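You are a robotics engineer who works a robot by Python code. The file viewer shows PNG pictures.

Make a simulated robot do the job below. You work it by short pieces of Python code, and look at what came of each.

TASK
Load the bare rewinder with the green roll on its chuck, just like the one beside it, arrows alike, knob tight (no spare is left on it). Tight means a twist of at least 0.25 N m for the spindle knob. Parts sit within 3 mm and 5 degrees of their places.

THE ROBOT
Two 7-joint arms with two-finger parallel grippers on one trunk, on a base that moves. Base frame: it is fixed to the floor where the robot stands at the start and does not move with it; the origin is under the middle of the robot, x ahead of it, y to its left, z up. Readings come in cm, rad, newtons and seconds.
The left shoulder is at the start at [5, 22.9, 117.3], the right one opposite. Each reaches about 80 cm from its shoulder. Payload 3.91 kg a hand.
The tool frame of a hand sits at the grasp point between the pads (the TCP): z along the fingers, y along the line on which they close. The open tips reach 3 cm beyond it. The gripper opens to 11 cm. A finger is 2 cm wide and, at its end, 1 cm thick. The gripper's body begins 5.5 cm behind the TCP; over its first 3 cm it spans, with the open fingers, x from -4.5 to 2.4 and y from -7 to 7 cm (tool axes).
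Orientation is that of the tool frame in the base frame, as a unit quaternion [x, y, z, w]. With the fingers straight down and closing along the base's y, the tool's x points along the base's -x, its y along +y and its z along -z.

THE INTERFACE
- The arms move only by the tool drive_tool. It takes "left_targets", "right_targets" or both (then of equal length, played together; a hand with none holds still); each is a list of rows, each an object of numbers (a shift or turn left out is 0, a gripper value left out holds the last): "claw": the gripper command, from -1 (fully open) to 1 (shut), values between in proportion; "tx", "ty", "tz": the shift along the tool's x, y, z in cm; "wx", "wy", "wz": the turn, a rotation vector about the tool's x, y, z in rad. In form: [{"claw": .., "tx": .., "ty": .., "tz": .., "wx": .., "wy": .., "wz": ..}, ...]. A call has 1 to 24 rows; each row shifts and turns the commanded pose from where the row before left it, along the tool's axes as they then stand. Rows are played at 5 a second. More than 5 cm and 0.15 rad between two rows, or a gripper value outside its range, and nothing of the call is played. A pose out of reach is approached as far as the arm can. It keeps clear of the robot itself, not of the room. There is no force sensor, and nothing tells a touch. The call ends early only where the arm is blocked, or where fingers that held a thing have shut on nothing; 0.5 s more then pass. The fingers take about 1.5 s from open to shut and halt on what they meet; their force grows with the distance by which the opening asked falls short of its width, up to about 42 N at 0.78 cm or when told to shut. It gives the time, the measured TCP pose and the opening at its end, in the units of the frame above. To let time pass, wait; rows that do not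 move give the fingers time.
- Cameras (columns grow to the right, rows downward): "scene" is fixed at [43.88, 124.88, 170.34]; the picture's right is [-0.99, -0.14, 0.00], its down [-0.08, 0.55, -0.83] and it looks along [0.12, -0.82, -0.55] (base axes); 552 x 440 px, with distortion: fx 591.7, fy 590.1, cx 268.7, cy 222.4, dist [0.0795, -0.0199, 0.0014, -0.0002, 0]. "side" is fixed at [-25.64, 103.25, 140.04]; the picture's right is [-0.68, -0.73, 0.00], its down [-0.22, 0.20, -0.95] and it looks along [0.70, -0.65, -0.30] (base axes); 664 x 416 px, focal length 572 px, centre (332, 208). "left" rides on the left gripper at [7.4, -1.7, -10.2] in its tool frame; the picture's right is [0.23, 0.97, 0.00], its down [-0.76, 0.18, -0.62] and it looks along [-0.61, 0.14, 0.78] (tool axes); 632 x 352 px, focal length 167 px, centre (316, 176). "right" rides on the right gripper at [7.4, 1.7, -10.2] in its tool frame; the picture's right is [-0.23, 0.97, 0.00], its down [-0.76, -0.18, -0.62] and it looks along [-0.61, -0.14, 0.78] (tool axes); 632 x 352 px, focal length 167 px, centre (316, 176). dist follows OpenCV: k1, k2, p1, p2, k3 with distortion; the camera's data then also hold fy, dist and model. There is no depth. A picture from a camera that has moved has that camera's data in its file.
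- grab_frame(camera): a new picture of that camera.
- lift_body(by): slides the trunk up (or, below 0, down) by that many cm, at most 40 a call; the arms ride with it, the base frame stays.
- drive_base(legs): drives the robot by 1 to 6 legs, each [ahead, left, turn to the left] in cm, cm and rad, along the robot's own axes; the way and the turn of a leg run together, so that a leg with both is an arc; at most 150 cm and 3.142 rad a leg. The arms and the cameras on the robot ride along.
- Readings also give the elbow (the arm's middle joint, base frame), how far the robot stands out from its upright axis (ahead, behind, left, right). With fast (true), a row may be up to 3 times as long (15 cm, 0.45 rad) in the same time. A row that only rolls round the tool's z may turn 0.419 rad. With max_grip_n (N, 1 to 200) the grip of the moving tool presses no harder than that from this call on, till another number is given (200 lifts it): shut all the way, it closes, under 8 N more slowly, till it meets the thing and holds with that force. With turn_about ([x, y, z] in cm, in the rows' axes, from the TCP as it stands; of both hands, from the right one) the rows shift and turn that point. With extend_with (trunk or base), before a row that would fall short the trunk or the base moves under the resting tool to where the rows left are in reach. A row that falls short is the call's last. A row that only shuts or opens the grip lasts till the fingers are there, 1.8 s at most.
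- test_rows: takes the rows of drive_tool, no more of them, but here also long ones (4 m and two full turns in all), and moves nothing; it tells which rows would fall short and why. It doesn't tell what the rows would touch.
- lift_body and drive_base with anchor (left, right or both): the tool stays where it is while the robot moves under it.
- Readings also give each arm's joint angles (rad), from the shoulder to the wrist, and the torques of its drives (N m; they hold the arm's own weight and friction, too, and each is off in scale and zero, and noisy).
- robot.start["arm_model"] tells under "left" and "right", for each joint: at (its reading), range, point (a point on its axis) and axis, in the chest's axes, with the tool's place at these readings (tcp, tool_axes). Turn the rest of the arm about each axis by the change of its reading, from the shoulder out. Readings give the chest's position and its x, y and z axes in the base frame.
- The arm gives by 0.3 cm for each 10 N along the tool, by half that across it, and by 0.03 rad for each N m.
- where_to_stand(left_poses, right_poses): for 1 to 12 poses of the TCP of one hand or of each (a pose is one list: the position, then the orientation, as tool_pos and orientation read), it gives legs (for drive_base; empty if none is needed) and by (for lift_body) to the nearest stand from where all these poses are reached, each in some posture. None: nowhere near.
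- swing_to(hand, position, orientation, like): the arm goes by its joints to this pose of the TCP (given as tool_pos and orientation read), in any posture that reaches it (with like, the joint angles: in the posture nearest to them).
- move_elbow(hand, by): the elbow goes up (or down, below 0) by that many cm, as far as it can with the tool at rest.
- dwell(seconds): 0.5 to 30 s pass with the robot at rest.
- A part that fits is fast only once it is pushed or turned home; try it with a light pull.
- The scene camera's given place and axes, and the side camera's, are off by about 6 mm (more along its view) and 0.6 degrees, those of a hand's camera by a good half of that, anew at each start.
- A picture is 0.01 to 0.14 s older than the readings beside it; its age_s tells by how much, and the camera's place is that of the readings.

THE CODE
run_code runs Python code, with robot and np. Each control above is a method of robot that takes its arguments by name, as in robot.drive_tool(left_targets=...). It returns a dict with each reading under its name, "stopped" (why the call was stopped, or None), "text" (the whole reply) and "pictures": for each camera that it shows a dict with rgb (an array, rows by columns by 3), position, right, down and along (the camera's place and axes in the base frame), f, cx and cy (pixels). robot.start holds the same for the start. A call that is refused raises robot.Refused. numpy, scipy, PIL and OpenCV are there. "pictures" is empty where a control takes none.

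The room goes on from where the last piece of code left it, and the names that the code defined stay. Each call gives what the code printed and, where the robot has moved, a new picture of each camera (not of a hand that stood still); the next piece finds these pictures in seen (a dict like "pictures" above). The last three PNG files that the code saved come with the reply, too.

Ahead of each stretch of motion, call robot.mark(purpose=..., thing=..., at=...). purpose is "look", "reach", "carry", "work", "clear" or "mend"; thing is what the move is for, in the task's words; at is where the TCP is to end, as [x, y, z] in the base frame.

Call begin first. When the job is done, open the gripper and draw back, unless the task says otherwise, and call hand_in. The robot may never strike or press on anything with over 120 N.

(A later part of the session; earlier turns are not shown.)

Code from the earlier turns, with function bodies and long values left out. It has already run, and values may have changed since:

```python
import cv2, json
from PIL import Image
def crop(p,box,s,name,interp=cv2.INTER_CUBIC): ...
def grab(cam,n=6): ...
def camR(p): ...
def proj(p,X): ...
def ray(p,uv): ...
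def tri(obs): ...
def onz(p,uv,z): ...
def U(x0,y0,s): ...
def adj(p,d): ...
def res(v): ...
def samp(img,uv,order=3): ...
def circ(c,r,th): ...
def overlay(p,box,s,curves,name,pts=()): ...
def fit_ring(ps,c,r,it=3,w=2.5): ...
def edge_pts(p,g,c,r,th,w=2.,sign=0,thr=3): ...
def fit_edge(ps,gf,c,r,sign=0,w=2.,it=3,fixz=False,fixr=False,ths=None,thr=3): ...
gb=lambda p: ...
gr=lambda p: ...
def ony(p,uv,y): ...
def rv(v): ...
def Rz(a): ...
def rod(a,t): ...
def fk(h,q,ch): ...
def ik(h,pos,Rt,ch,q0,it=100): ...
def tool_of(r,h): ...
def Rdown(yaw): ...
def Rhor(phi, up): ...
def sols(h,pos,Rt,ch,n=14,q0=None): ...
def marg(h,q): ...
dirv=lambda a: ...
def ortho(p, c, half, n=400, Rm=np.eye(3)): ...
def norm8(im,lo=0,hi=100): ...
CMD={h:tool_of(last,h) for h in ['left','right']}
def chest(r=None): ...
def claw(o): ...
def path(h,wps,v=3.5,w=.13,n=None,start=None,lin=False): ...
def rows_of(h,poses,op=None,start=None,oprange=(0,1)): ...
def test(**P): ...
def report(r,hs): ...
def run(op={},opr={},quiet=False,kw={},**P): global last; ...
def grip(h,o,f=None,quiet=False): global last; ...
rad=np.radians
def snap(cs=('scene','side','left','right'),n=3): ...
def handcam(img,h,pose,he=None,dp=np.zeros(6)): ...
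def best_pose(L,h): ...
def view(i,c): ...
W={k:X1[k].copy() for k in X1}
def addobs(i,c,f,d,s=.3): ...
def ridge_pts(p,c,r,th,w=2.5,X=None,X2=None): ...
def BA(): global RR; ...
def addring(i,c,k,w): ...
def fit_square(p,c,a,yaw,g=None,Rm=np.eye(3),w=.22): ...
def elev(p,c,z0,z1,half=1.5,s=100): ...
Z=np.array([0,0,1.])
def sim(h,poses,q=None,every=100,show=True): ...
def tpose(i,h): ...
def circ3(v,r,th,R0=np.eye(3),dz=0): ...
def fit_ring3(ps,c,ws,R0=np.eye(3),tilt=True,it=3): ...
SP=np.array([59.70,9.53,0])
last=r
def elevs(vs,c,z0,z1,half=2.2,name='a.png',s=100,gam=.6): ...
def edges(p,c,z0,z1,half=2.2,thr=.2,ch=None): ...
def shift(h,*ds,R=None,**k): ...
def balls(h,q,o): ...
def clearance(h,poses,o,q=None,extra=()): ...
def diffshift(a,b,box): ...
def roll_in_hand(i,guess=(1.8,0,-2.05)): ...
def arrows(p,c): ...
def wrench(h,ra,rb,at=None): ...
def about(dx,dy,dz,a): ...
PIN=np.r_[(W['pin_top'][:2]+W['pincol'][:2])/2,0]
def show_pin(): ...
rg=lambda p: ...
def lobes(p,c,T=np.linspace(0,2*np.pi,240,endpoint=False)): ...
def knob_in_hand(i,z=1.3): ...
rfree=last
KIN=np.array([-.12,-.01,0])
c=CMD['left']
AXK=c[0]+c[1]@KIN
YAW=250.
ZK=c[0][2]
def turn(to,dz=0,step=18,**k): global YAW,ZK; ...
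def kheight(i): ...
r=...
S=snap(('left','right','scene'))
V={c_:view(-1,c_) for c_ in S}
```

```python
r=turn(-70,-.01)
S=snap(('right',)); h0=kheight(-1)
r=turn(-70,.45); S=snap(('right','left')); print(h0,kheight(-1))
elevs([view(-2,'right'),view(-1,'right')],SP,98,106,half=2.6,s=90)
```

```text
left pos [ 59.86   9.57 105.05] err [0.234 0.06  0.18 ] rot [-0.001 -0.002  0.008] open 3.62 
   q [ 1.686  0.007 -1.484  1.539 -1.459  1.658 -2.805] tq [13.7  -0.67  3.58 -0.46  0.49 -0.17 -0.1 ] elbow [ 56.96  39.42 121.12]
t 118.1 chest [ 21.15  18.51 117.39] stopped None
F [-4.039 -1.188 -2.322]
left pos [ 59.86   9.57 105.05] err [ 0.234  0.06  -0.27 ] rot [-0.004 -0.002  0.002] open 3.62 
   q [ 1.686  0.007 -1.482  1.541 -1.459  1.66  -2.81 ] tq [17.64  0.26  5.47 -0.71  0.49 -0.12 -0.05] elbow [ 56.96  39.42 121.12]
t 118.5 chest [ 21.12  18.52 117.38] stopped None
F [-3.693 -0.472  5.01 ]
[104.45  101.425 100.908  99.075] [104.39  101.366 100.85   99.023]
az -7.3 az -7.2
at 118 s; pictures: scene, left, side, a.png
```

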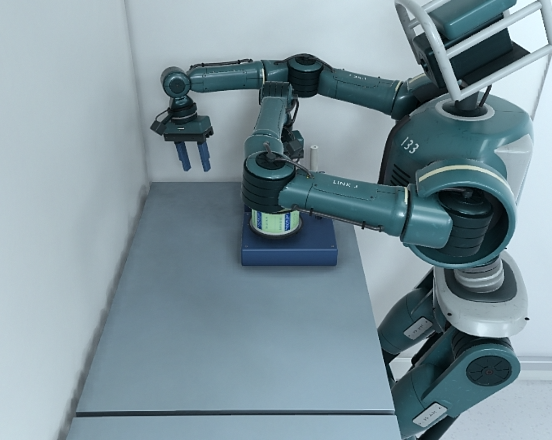

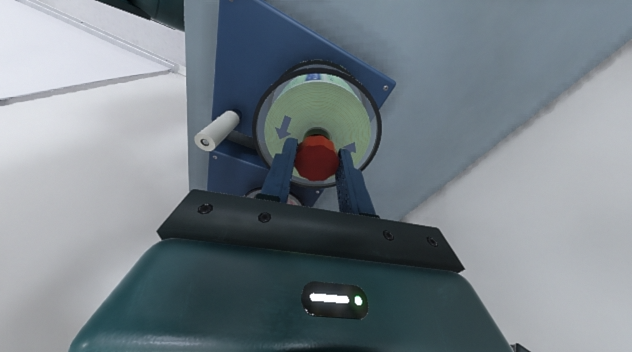

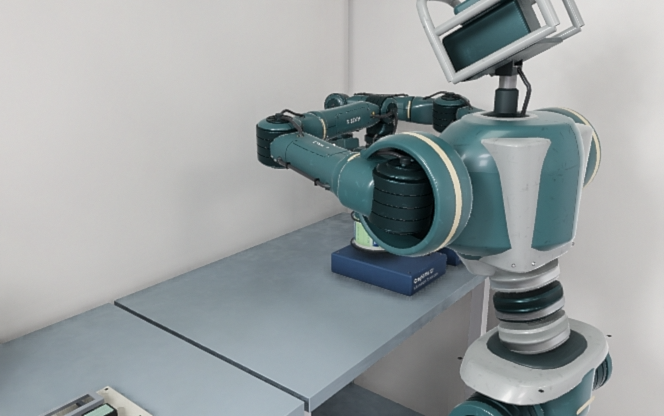

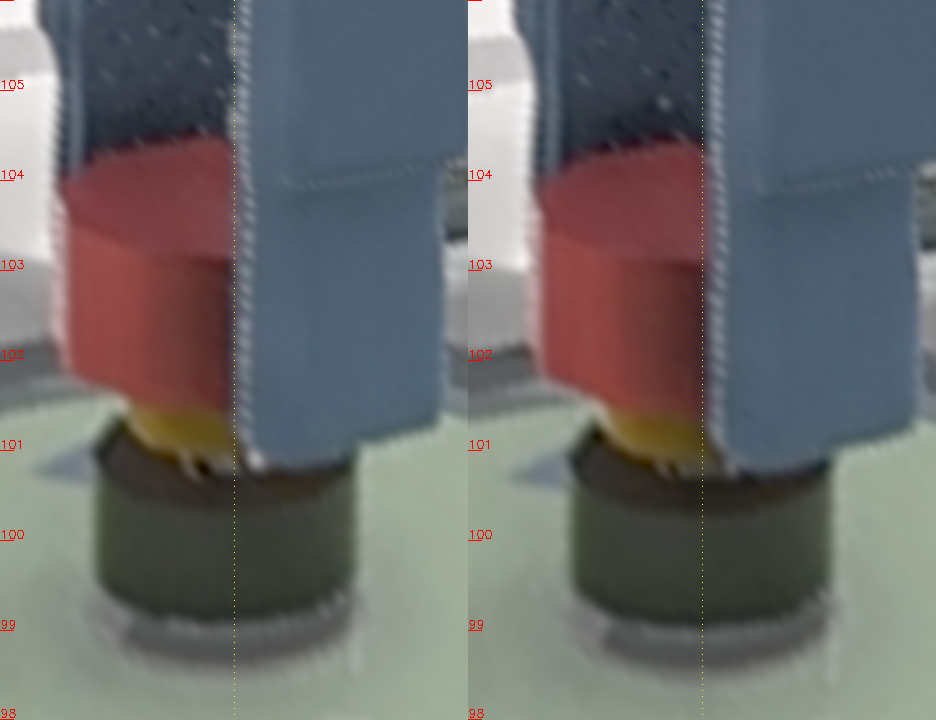

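```python
AXK=AXK+[.1,.02,0]
r=turn(-70,-.25,quiet=True)
def regrip(to=254,f=13):
    global KIN
    grip('left',5.2,quiet=True); KIN=np.zeros(3)
    turn(to,0,step=23.5,quiet=True)
    return grip('left',0,f)
def stroke(tos,pitch=.125):
    for to in tos:
        r=turn(to,pitch*(to-YAW)/360,step=20)
        if r['stopped'] or abs(r['left_joint torques'][6]+.03)>.15: return False
    return True
r=regrip()
ok=stroke([146,38,-70])
S=snap(('right','left')); print(ok,kheight(-1))
elevs([view(-1,'left'),view(-1,'right')],SP,98,107,half=2.6,s=90)
```

```text
F [-2.267 -1.218  0.638]
F [-0.346  1.104  0.846]
left pos [ 59.77   9.43 105.03] err [ 0.013  0.016 -0.04 ] rot [ 0.001 -0.002 -0.002] open 3.68 
   q [ 2.047 -0.04  -1.878  1.532 -1.063  1.3    2.723] tq [15.38  2.35  3.6  -4.4   0.09 -0.01 -0.05] elbow [ 53.93  38.11 131.15]
t 124.4 chest [ 21.1   18.56 117.46] stopped None
left pos [ 59.72   9.5  104.9 ] err [-0.037  0.086 -0.132] rot [-0.001  0.002 -0.001] open 3.66 
   q [ 1.868 -0.002 -1.686  1.531 -1.265  1.473  0.911] tq [16.17  1.86  4.46 -4.71 -0.45 -0.56 -0.09] elbow [ 56.06  39.21 126.5 ]
t 126.2 chest [ 21.07  18.6  117.46] stopped None
F [ 2.484 -2.492  1.085]
left pos [ 59.84   9.43 104.99] err [ 0.083  0.016 -0.005] rot [ 0.003 -0.003 -0.003] open 3.66 
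   q [ 1.752  0.002 -1.56   1.529 -1.391  1.592 -0.946] tq [15.69  0.5   4.78 -2.8  -0.04 -0.62 -0.09] elbow [ 56.71  38.82 123.  ]
t 127.9 chest [ 21.09  18.6  117.46] stopped None
F [-0.326 -3.124  0.992]
left pos [ 59.72   9.37 104.87] err [-0.037 -0.044 -0.088] rot [-0.003 -0.005 -0.005] open 3.66 
   q [ 1.679  0.002 -1.484  1.534 -1.468  1.658 -2.819] tq [15.87  0.29  4.53 -1.8   0.    0.04 -0.09] elbow [ 56.93  39.09 120.91]
t 129.6 chest [ 21.1   18.57 117.46] stopped None
F [-1.39  -0.133  1.849]
True [104.385 101.327 100.898  99.138]
az 123.5 az -7.2
at 130 s; pictures: scene, side, a.png
```

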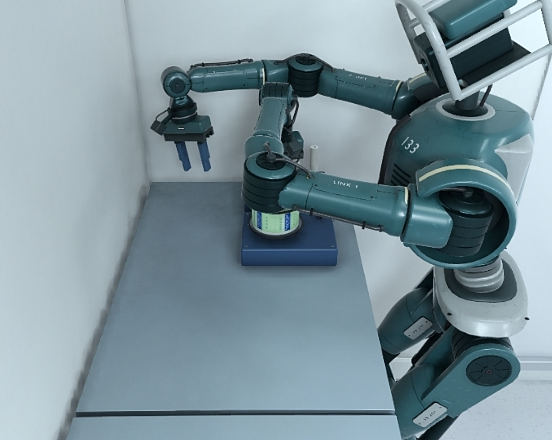

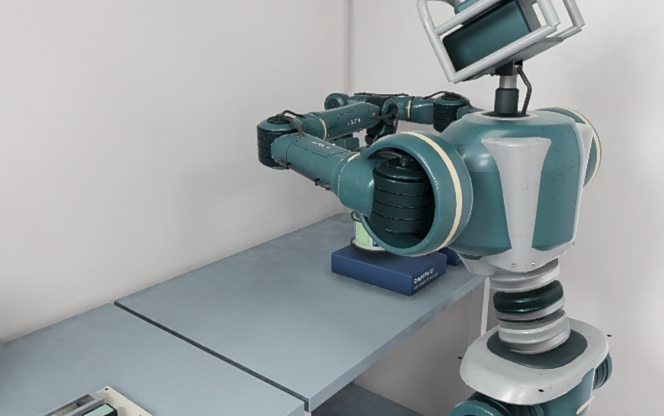

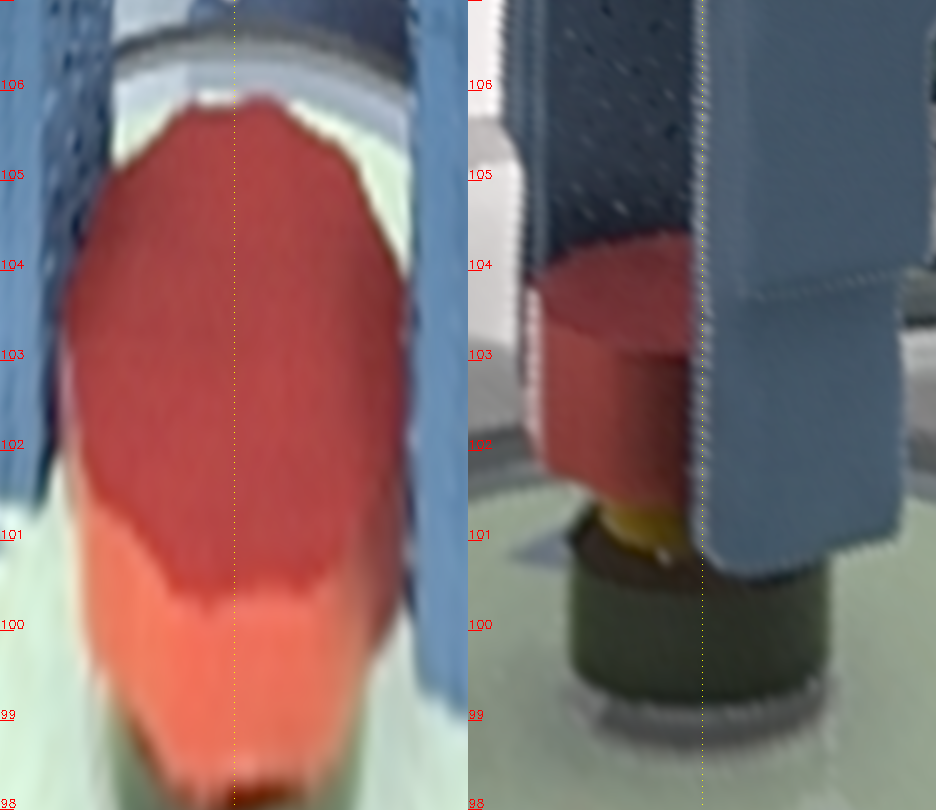

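```python
r=regrip()
ok=stroke([146,38,-70],.15)
S=snap(('right','left')); h=kheight(-1); print(ok,h-h[3])
elevs([view(-1,'left'),view(-1,'right')],SP,98,107,half=2.6,s=70)
```

```text
F [-0.058  0.663  0.66 ]
left pos [ 59.75   9.32 104.81] err [-0.007 -0.094 -0.148] rot [-0.002 -0.004  0.001] open 3.63 
   q [ 2.039 -0.038 -1.866  1.532 -1.075  1.307  2.733] tq [15.25  2.53  3.61 -4.54  0.15  0.02 -0.07] elbow [ 54.05  38.19 130.83]
t 135.1 chest [ 21.21  18.54 117.36] stopped None
left pos [ 59.63   9.57 104.9 ] err [-0.127  0.156 -0.013] rot [-0.001  0.004 -0.008] open 3.63 
   q [ 1.862  0.    -1.679  1.534 -1.272  1.478  0.911] tq [14.92  1.77  4.07 -4.3  -0.44 -0.65 -0.08] elbow [ 56.3   39.35 125.96]
t 136.9 chest [ 21.17  18.57 117.37] stopped None
F [ 2.362 -2.958 -0.931]
left pos [ 59.88   9.54 104.89] err [0.123 0.126 0.022] rot [ 0.001 -0.002  0.001] open 3.63 
   q [ 1.747  0.005 -1.557  1.531 -1.396  1.593 -0.942] tq [14.23 -0.6   4.14 -1.82  0.29 -0.58 -0.08] elbow [ 57.09  39.33 122.99]
t 138.7 chest [ 21.22  18.56 117.37] stopped None
F [-2.39  -3.197 -1.723]
left pos [ 59.82   9.44 104.73] err [ 0.063  0.026 -0.093] rot [-0.001 -0.004 -0.004] open 3.63 
   q [ 1.686  0.    -1.492  1.532 -1.463  1.651 -2.82 ] tq [13.8   0.24  3.34 -1.26  0.13 -0.09 -0.09] elbow [ 57.12  39.45 120.84]
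t 140.4 chest [ 21.18  18.57 117.56] stopped None
F [-1.982 -0.666 -2.58 ]
True [5.13  2.072 1.663 0.   ]
az 123.2 az -7.2
at 140 s; pictures: scene, side, a.png
```

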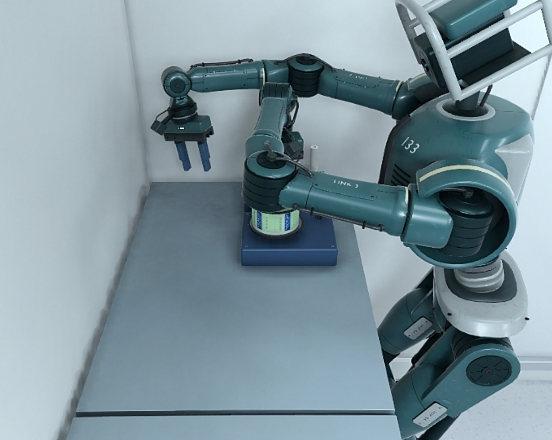

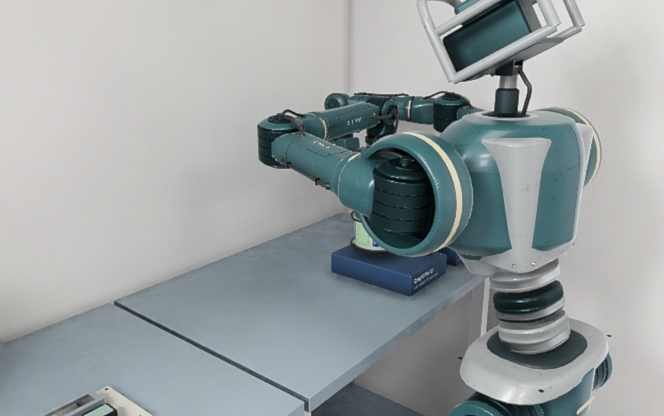

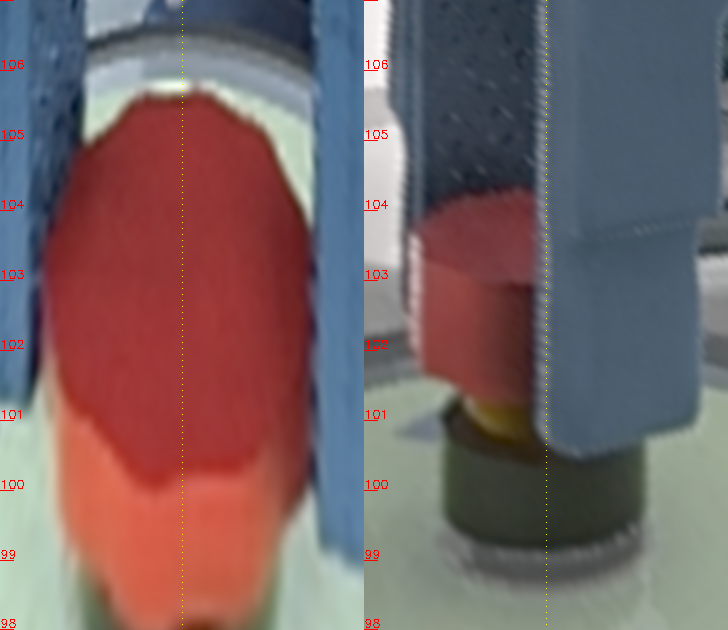

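```python
r=regrip()
ok=stroke([146,74,2,-70],.11)
S=snap(('right','left')); h=kheight(-1); print(ok,h-h[3])
elevs([view(-1,'left'),view(-1,'right')],SP,98,107,half=2.6,s=70)
```

```text
F [-0.856  1.058  0.837]
left pos [ 59.7    9.36 104.61] err [-0.057 -0.054 -0.213] rot [0.    0.    0.003] open 3.58 
   q [ 2.025 -0.033 -1.855  1.536 -1.093  1.316  2.74 ] tq [15.84  2.77  3.2  -3.44  0.15  0.58 -0.02] elbow [ 54.38  38.35 130.37]
t 145.9 chest [ 21.2   18.53 117.24] stopped None
left pos [ 59.68   9.46 104.56] err [-0.077  0.046 -0.23 ] rot [-0.002  0.001 -0.006] open 3.58 
   q [ 1.852  0.002 -1.672  1.534 -1.285  1.484  0.913] tq [16.11  1.39  4.53 -4.74 -0.44 -0.58 -0.1 ] elbow [ 56.15  39.09 125.56]
t 147.8 chest [ 21.14  18.58 117.24] stopped None
F [ 2.306 -2.79   0.975]
left pos [ 59.82   9.52 104.65] err [ 0.063  0.106 -0.117] rot [ 0.002  0.004 -0.005] open 3.58 
   q [ 1.772  0.003 -1.588  1.531 -1.368  1.566 -0.325] tq [15.9   0.41  5.02 -3.09 -0.18 -1.34 -0.09] elbow [ 56.87  39.1  123.42]
t 149.1 chest [ 21.17  18.59 117.24] stopped None
F [ 0.9   -6.483  0.157]
left pos [ 59.72   9.46 104.69] err [-0.037  0.046 -0.055] rot [ 0.004  0.    -0.005] open 3.58 
   q [ 1.719  0.002 -1.536  1.531 -1.422  1.613 -1.571] tq [14.59 -0.63  4.35 -1.79  0.42 -0.62 -0.08] elbow [ 56.8   39.17 122.21]
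t 150.4 chest [ 21.21  18.5  117.38] stopped None
F [-2.925 -3.302 -0.869]
left pos [ 59.68   9.41 104.66] err [-0.077 -0.004 -0.063] rot [ 0.003  0.    -0.005] open 3.56 
   q [ 1.679 -0.002 -1.492  1.529 -1.466  1.656 -2.822] tq [16.04  0.22  4.71 -2.98 -0.4  -0.68 -0.09] elbow [ 57.02  39.27 120.99]
t 151.7 chest [ 21.18  18.51 117.37] stopped None
F [ 1.228 -3.687  1.028]
True [5.041 1.947 1.606 0.   ]
az 124.0 az -7.1
at 152 s; pictures: scene, side, a.png
```

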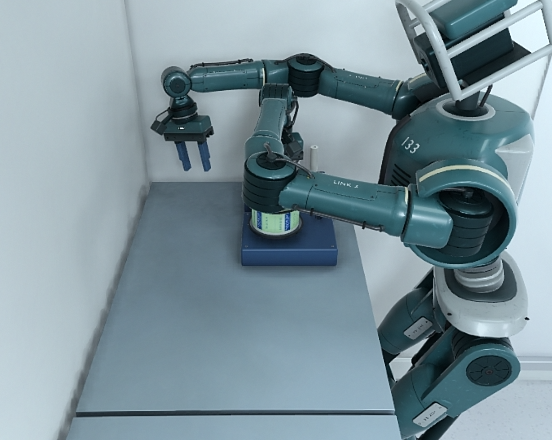

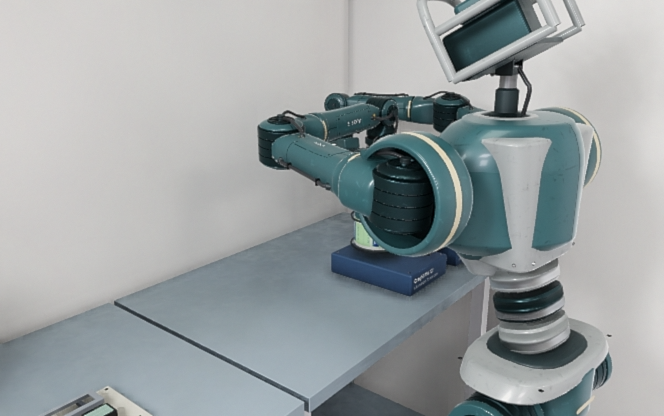

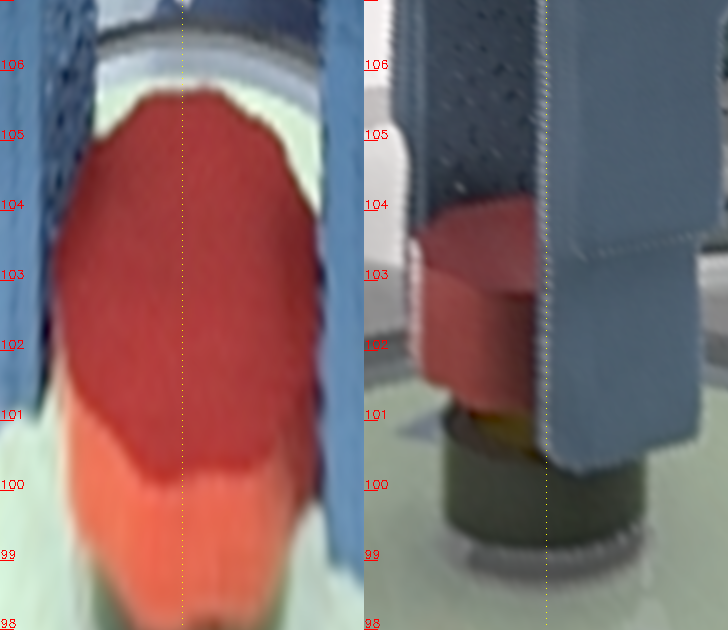

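```python
r=regrip()
S=snap(('left',))
ok=stroke([200,146,92,38,-16,-70],.11)
S=snap(('right','left')); h=kheight(-1); print(ok,h-h[3],YAW)
elevs([view(-2,'left'),view(-1,'left'),view(-1,'right')],SP,98,107,half=2.6,s=70)
```

```text
F [-0.387  1.002  0.762]
left pos [ 59.76   9.33 104.36] err [ 0.003 -0.084 -0.363] rot [ 0.001 -0.002 -0.002] open 3.59 
   q [ 2.    -0.031 -1.838  1.532 -1.117  1.332  2.745] tq [15.51  2.43  3.76 -4.03  0.07 -0.04 -0.06] elbow [ 54.73  38.31 129.61]
t 157.5 chest [ 21.18  18.42 117.3 ] stopped None
left pos [ 59.73   9.48 104.4 ] err [-0.027  0.066 -0.307] rot [ 0.     0.    -0.007] open 3.59 
   q [ 1.911 -0.012 -1.744  1.534 -1.22   1.419  1.838] tq [14.84  1.73  4.04 -4.69 -0.37 -0.85 -0.1 ] elbow [ 55.47  38.9  127.27]
t 158.7 chest [ 21.09  18.65 117.29] stopped None
F [ 2.461 -3.831 -1.512]
left pos [ 59.78   9.59 104.54] err [ 0.023  0.176 -0.15 ] rot [ 0.002 -0.001 -0.005] open 3.59 
   q [ 1.84   0.002 -1.665  1.538 -1.299  1.492  0.92 ] tq [15.71  1.18  4.82 -3.74 -0.06 -0.61 -0.08] elbow [ 56.3   39.12 125.53]
t 159.8 chest [ 21.14  18.63 117.29] stopped None
F [ 0.277 -2.883  1.164]
left pos [ 59.91   9.54 104.49] err [ 0.153  0.126 -0.184] rot [0.006 0.    0.002] open 3.59 
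   q [ 1.798  0.002 -1.62   1.532 -1.344  1.538 -0.007] tq [15.94  0.06  5.05 -3.42 -0.3  -1.24 -0.31] elbow [ 56.47  39.24 123.86]
t 160.9 chest [ 21.12  18.65 117.25] stopped None
F [ 1.284 -6.25   0.18 ]
False [4.668 2.433 1.971 0.   ] 92
az 87.0 az -73.6 az -7.1
at 161 s; pictures: scene, left, side, a.png
```

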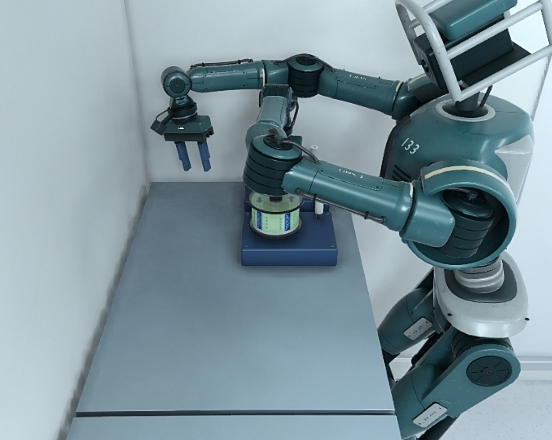

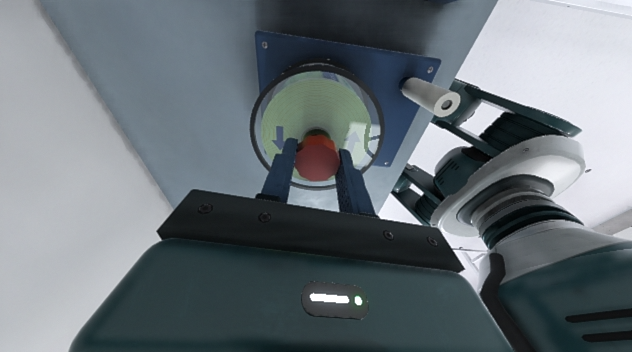

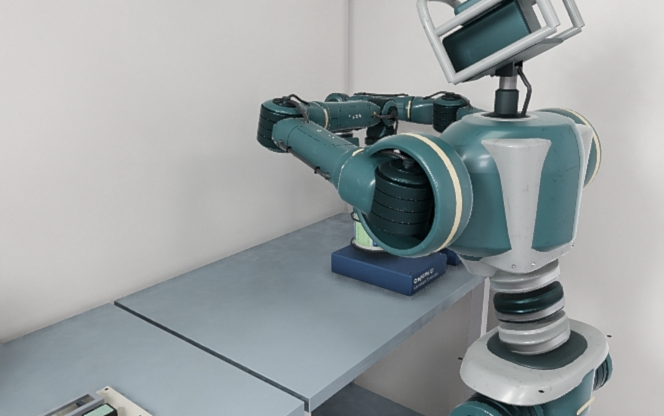

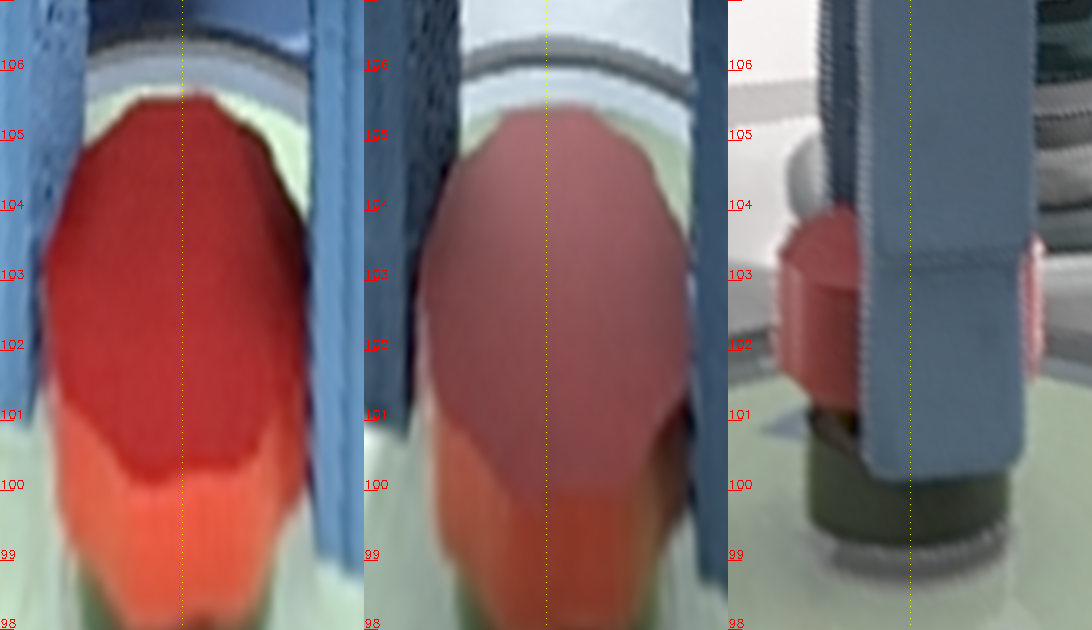

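```python
robot.mark(purpose="work",thing="spindle knob, tightening it",at=CMD['left'][0].tolist())
r=grip('left',0,28)
for k in range(6):
    r=turn(YAW-5,0,step=3)
    if r['stopped'] or r['left_joint torques'][6]<-.47: break
S=snap(('right','left')); print(YAW)
elevs([view(-2,'left'),view(-1,'left'),view(-1,'right')],SP,98,107,half=2.6,s=70)
```

```text
left pos [ 59.91   9.54 104.49] err [ 0.153  0.126 -0.184] rot [ 0.004 -0.001  0.002] open 3.59 
   q [ 1.796  0.003 -1.62   1.534 -1.344  1.536 -0.007] tq [16.98  0.33  4.78 -3.18 -0.36 -1.48 -0.05] elbow [ 56.47  39.24 123.86]
t 161.5 chest [ 21.11  18.66 117.25] stopped None
left pos [ 59.91   9.54 104.49] err [ 0.153  0.126 -0.184] rot [ 0.003 -0.003  0.013] open 3.59 
   q [ 1.792  0.003 -1.614  1.536 -1.349  1.541 -0.08 ] tq [16.72  0.04  5.65 -2.6  -0.02 -1.23 -0.34] elbow [ 56.65  38.97 123.95]
t 162.2 chest [ 21.2   18.56 117.25] stopped None
F [-0.259 -6.061  2.092]
left pos [ 59.92   9.54 104.49] err [ 0.163  0.126 -0.184] rot [ 0.003 -0.003  0.018] open 3.59 
   q [ 1.787  0.003 -1.609  1.536 -1.354  1.546 -0.161] tq [16.59 -0.06  5.7  -2.66  0.04 -1.09 -0.49] elbow [ 56.66  39.49 123.86]
t 162.8 chest [ 21.21  18.56 117.26] stopped None
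F [-0.655 -5.463  2.449]
82
az -73.6 az -82.9 az -7.1
at 163 s; pictures: scene, left, side, a.png
```

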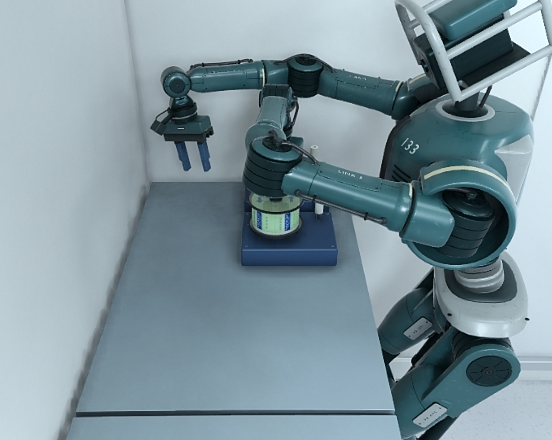

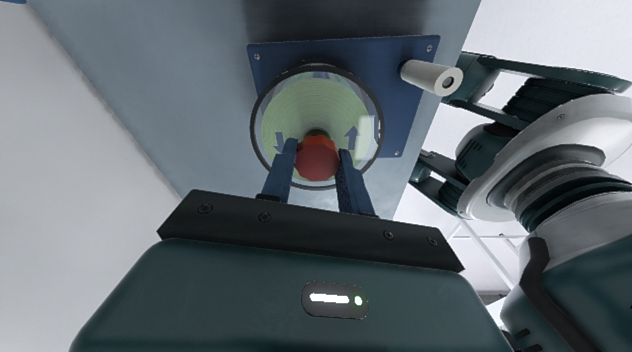

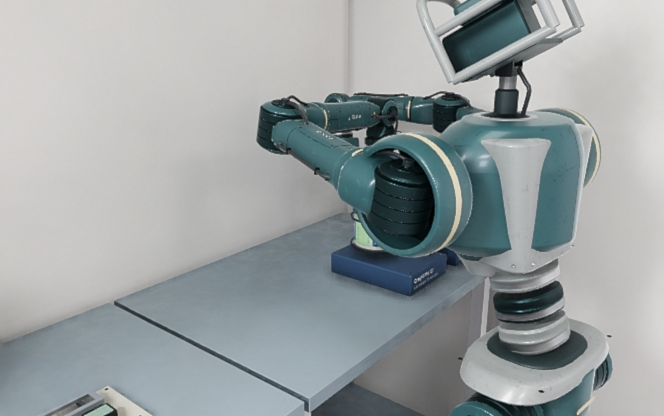

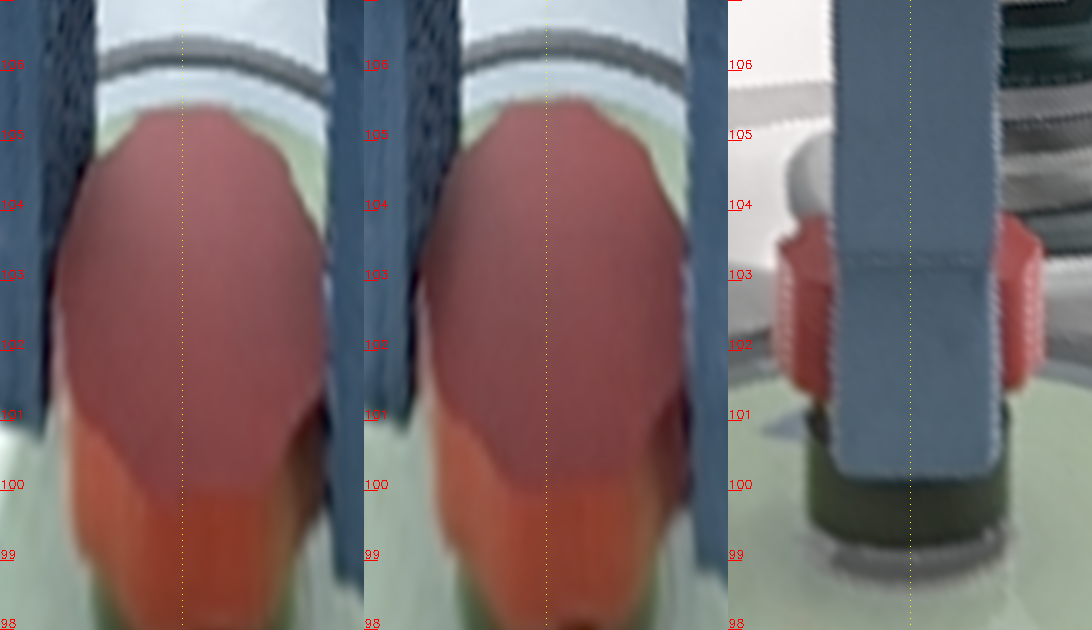

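```python
c=CMD['left']; cr=CMD['right']
pl=[(c[0]+1.5*Z,c[1]),(c[0]+3.5*Z,c[1])]+path('left',[(c[0]+[0,3,7],Rdown(rad(75))),([58,36,115],Rdown(rad(30)))],start=(c[0]+3.5*Z,c[1]),v=3.8)
pr=path('right',[([82,0.5,112],Rdown(rad(-100))@rv([rad(3),0,0]))],n=len(pl))
clearance('left',pl,8); sim('right',pr); clearance('right',pr,11)
t=robot.test_rows(left_targets=rows_of('left',pl),right_targets=rows_of('right',pr))['text']; print(t)
if t.startswith('every'):
    robot.mark(purpose="clear",thing="spindle knob",at=[58,36,115])
    r=grip('left',6,quiet=True)
    r=run(left=pl,right=pr,op={'left':11,'right':11},opr={'left':(.2,.9),'right':(.2,.9)})
    S=snap(); V={c_:view(-1,c_) for c_ in S}
    crop(S['scene'],(230,125,350,275),7,'b.png',cv2.INTER_LANCZOS4)
    crop(S['right'],(80,10,340,220),5,'c.png',cv2.INTER_LANCZOS4)
    MS=np.r_[W['ringM'][:2],0]
    rows_=[]
    for cam in ('scene','right'):
        rows_.append(np.hstack([norm8(np.clip(elev(V[cam],X,88,106,7.5,40)[0],0,None)**.7) for X in (SP,MS)]))
    Image.fromarray(np.vstack(rows_)).save('a.png')
    print('arrows',arrows(V['scene'],SP+99.38*Z),arrows(V['scene'],MS+99.38*Z))
    print(fit_ring3([V['right'],V['scene']],SP+99.55*Z,[4,2.5]),W['ringM'])
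```

```text
{'other': (3.2, 1, 29), 'spindle': (3.4, 0, 4), 'stack': (3.2, 0, 4), 'rollS': (3.2, 0, 4)}
10 [ 82.    0.5 112. ] [ 1.86  0.25 -1.74  0.69  1.86 -1.77  2.18] elb [ 55.3 -10.3 125.8] wr [ 83.    0.3 131. ]
  margins [1.1  0.65 0.81 0.66 0.98 0.24 0.73] bad 0
{'other': (4.9, 0, 34)}
every row is in reach
left pos [ 57.96  35.88 114.87] err [-0.04 -0.12 -0.13] rot [ 0.003  0.003 -0.006] open 11.0 
   q [ 1.953  0.827 -1.452  2.009 -1.155  1.815 -1.368] tq [13.43 -1.46  3.42 -4.    0.1   0.13 -0.01] elbow [ 47.08  62.55 125.66]
right pos [ 82.15   0.49 112.05] err [ 0.15 -0.01  0.05] rot [ 0.001  0.004 -0.004] open 10.99 
   q [ 1.866  0.229 -1.765  0.656  1.876 -1.772  2.166] tq [20.35  0.28  5.07 -2.72  0.01 -0.11 -0.06] elbow [ 55.4   -9.84 125.84]
t 166.2 chest [ 21.19  18.52 117.27] stopped None
arrows 17.2 25.3
(array([59.838,  9.445, 99.67 ,  0.001, -0.004]), 0.139, [88, 14]) [ 62.793 -11.28   99.659]
at 166 s; pictures: scene, right, left, side, b.png, c.png, a.png
```

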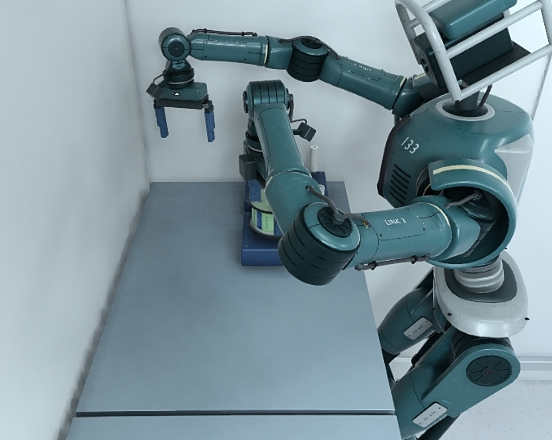

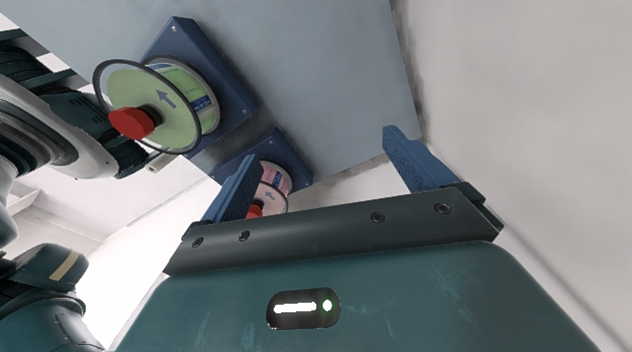

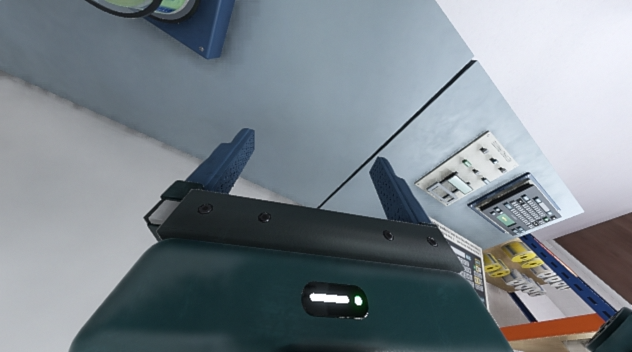

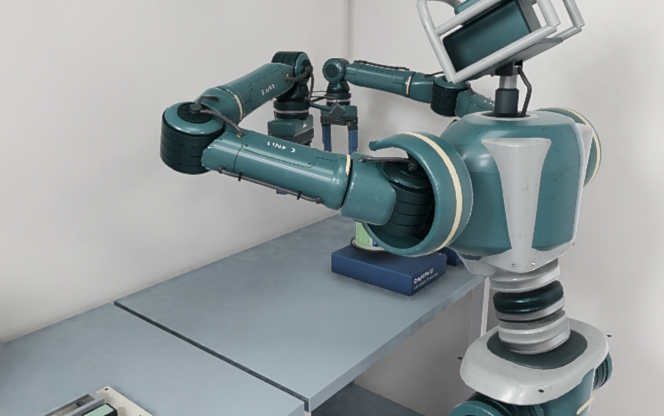

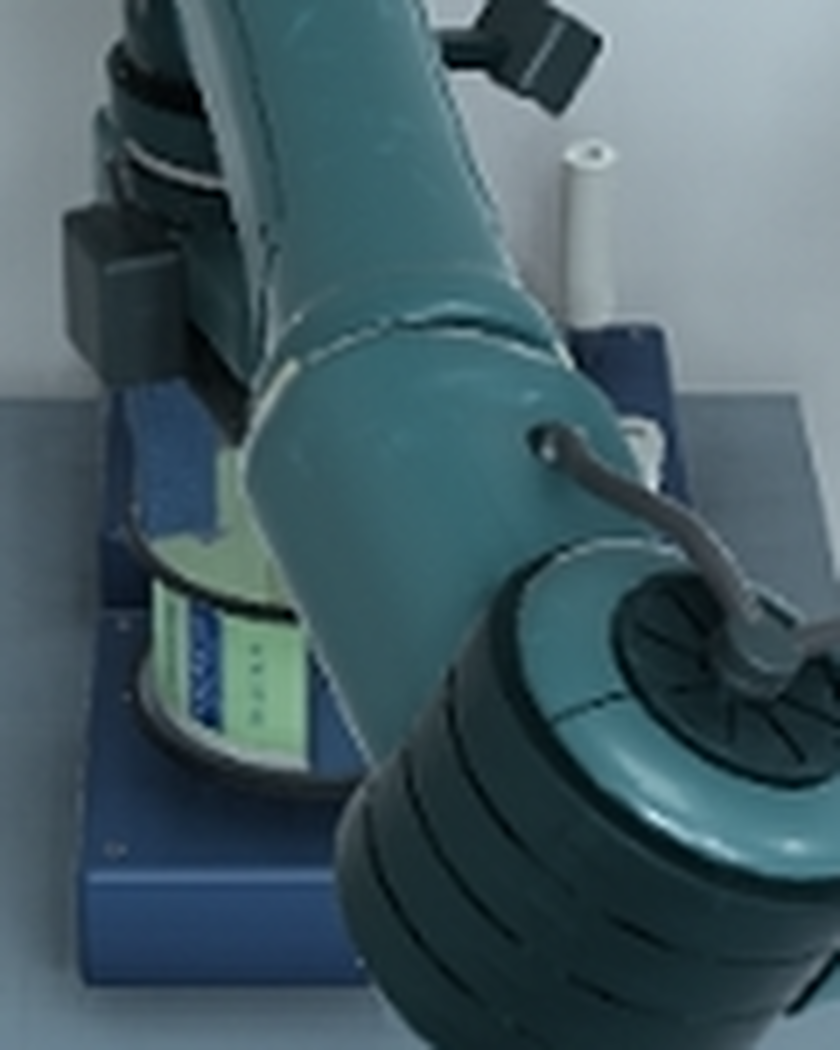

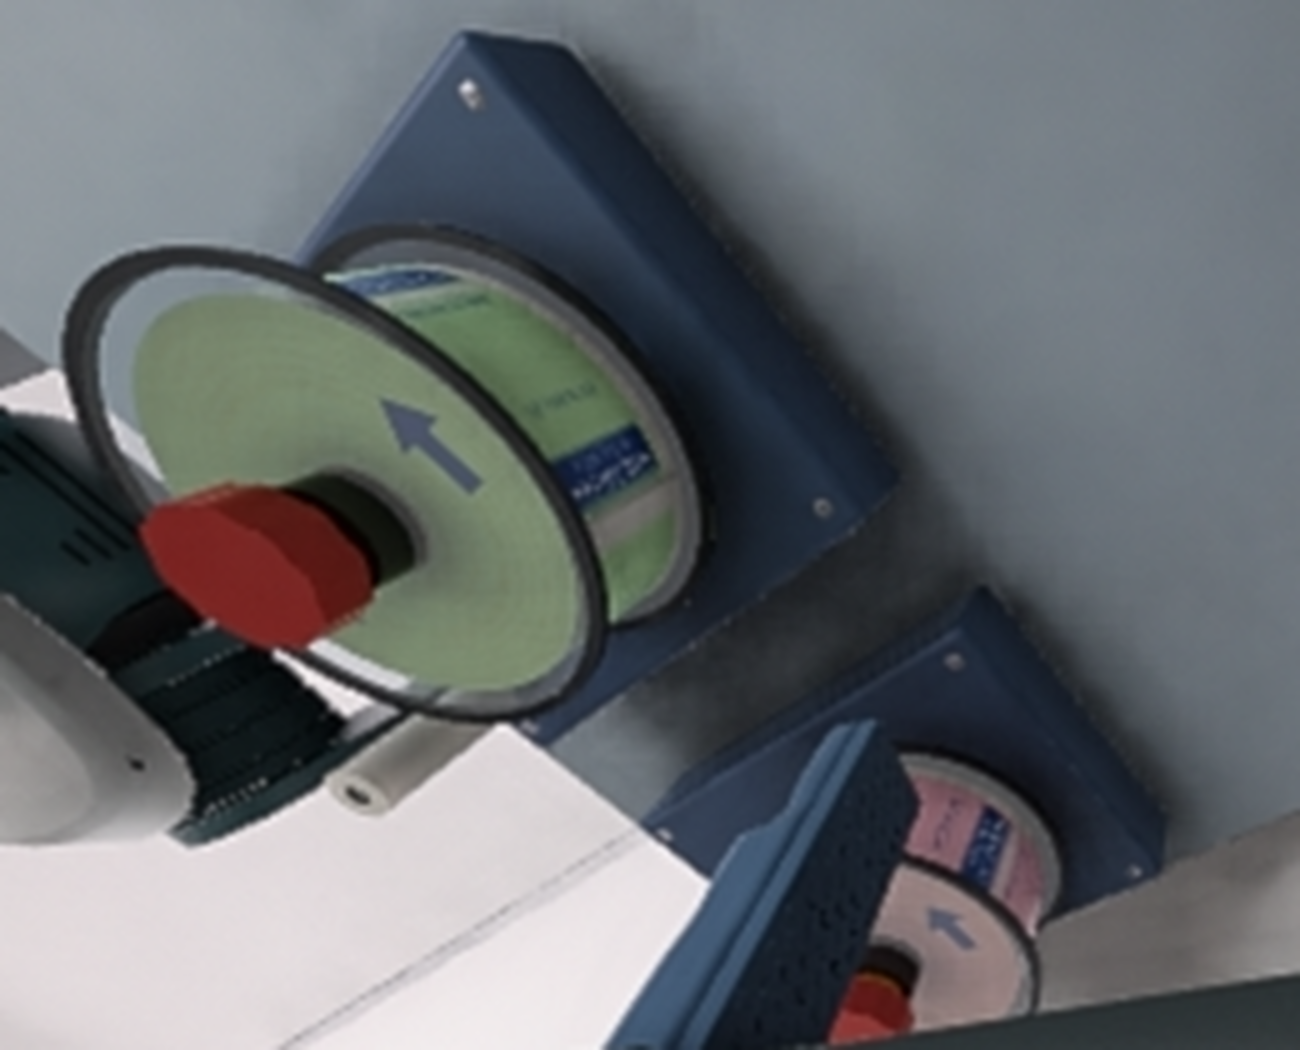

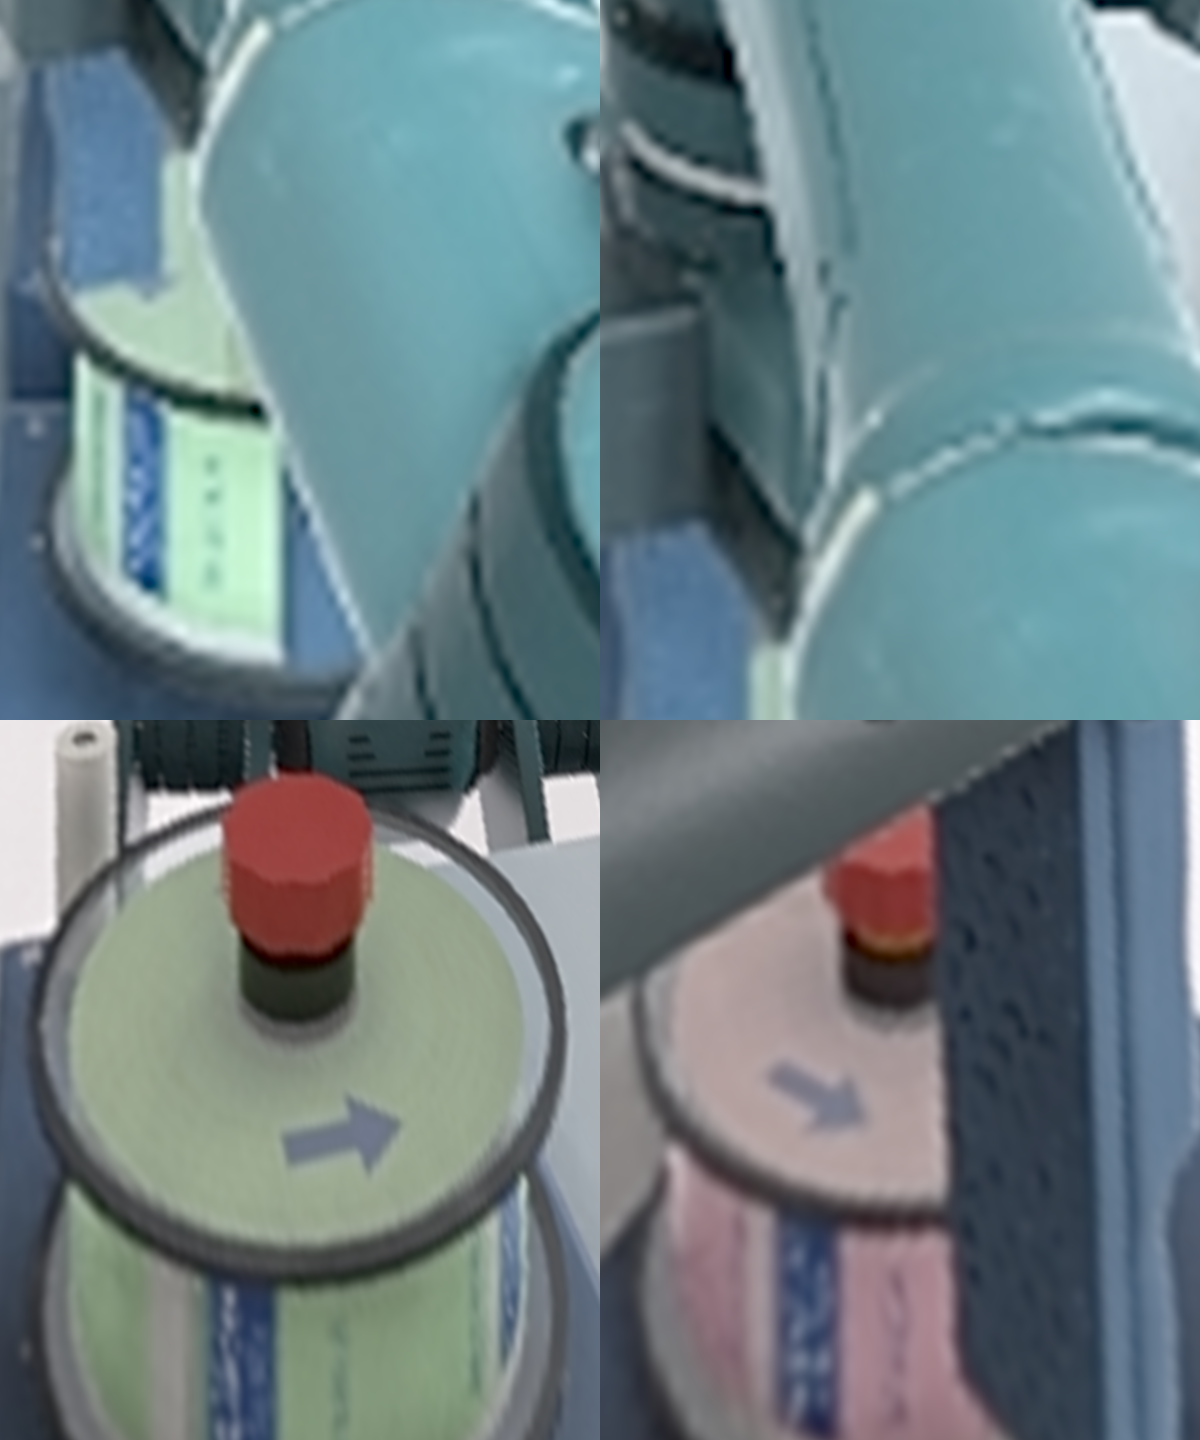

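```python
g=U(80,10,5); p=V['right']
def zon(p,uv,xy):
    o,d=ray(p,uv); t=((np.array(xy[:2])-o[:2])@d[:2])/(d[:2]@d[:2]); return o+t*d
print('knob top',zon(p,g(232,580),SP),'model',W['mknob'])
print('roller top',zon(p,g(358,795),PIN),'model',W['mroller'])
print('arrows green',arrows(view(-2,'left'),SP+99.38*Z),'model',arrows(view(0,'scene'),MS+99.45*Z))
```

```text
knob top [ 59.697   9.49  103.449] model [ 62.643 -11.105 103.524]
roller top [50.074  3.034 99.72 ] model [ 53.004 -17.52   99.921]
arrows green 13.4 model 11.4
at 166 s; pictures: none, as the robot has not moved
```

Request:
hand_in()

```text
Handed in.
```

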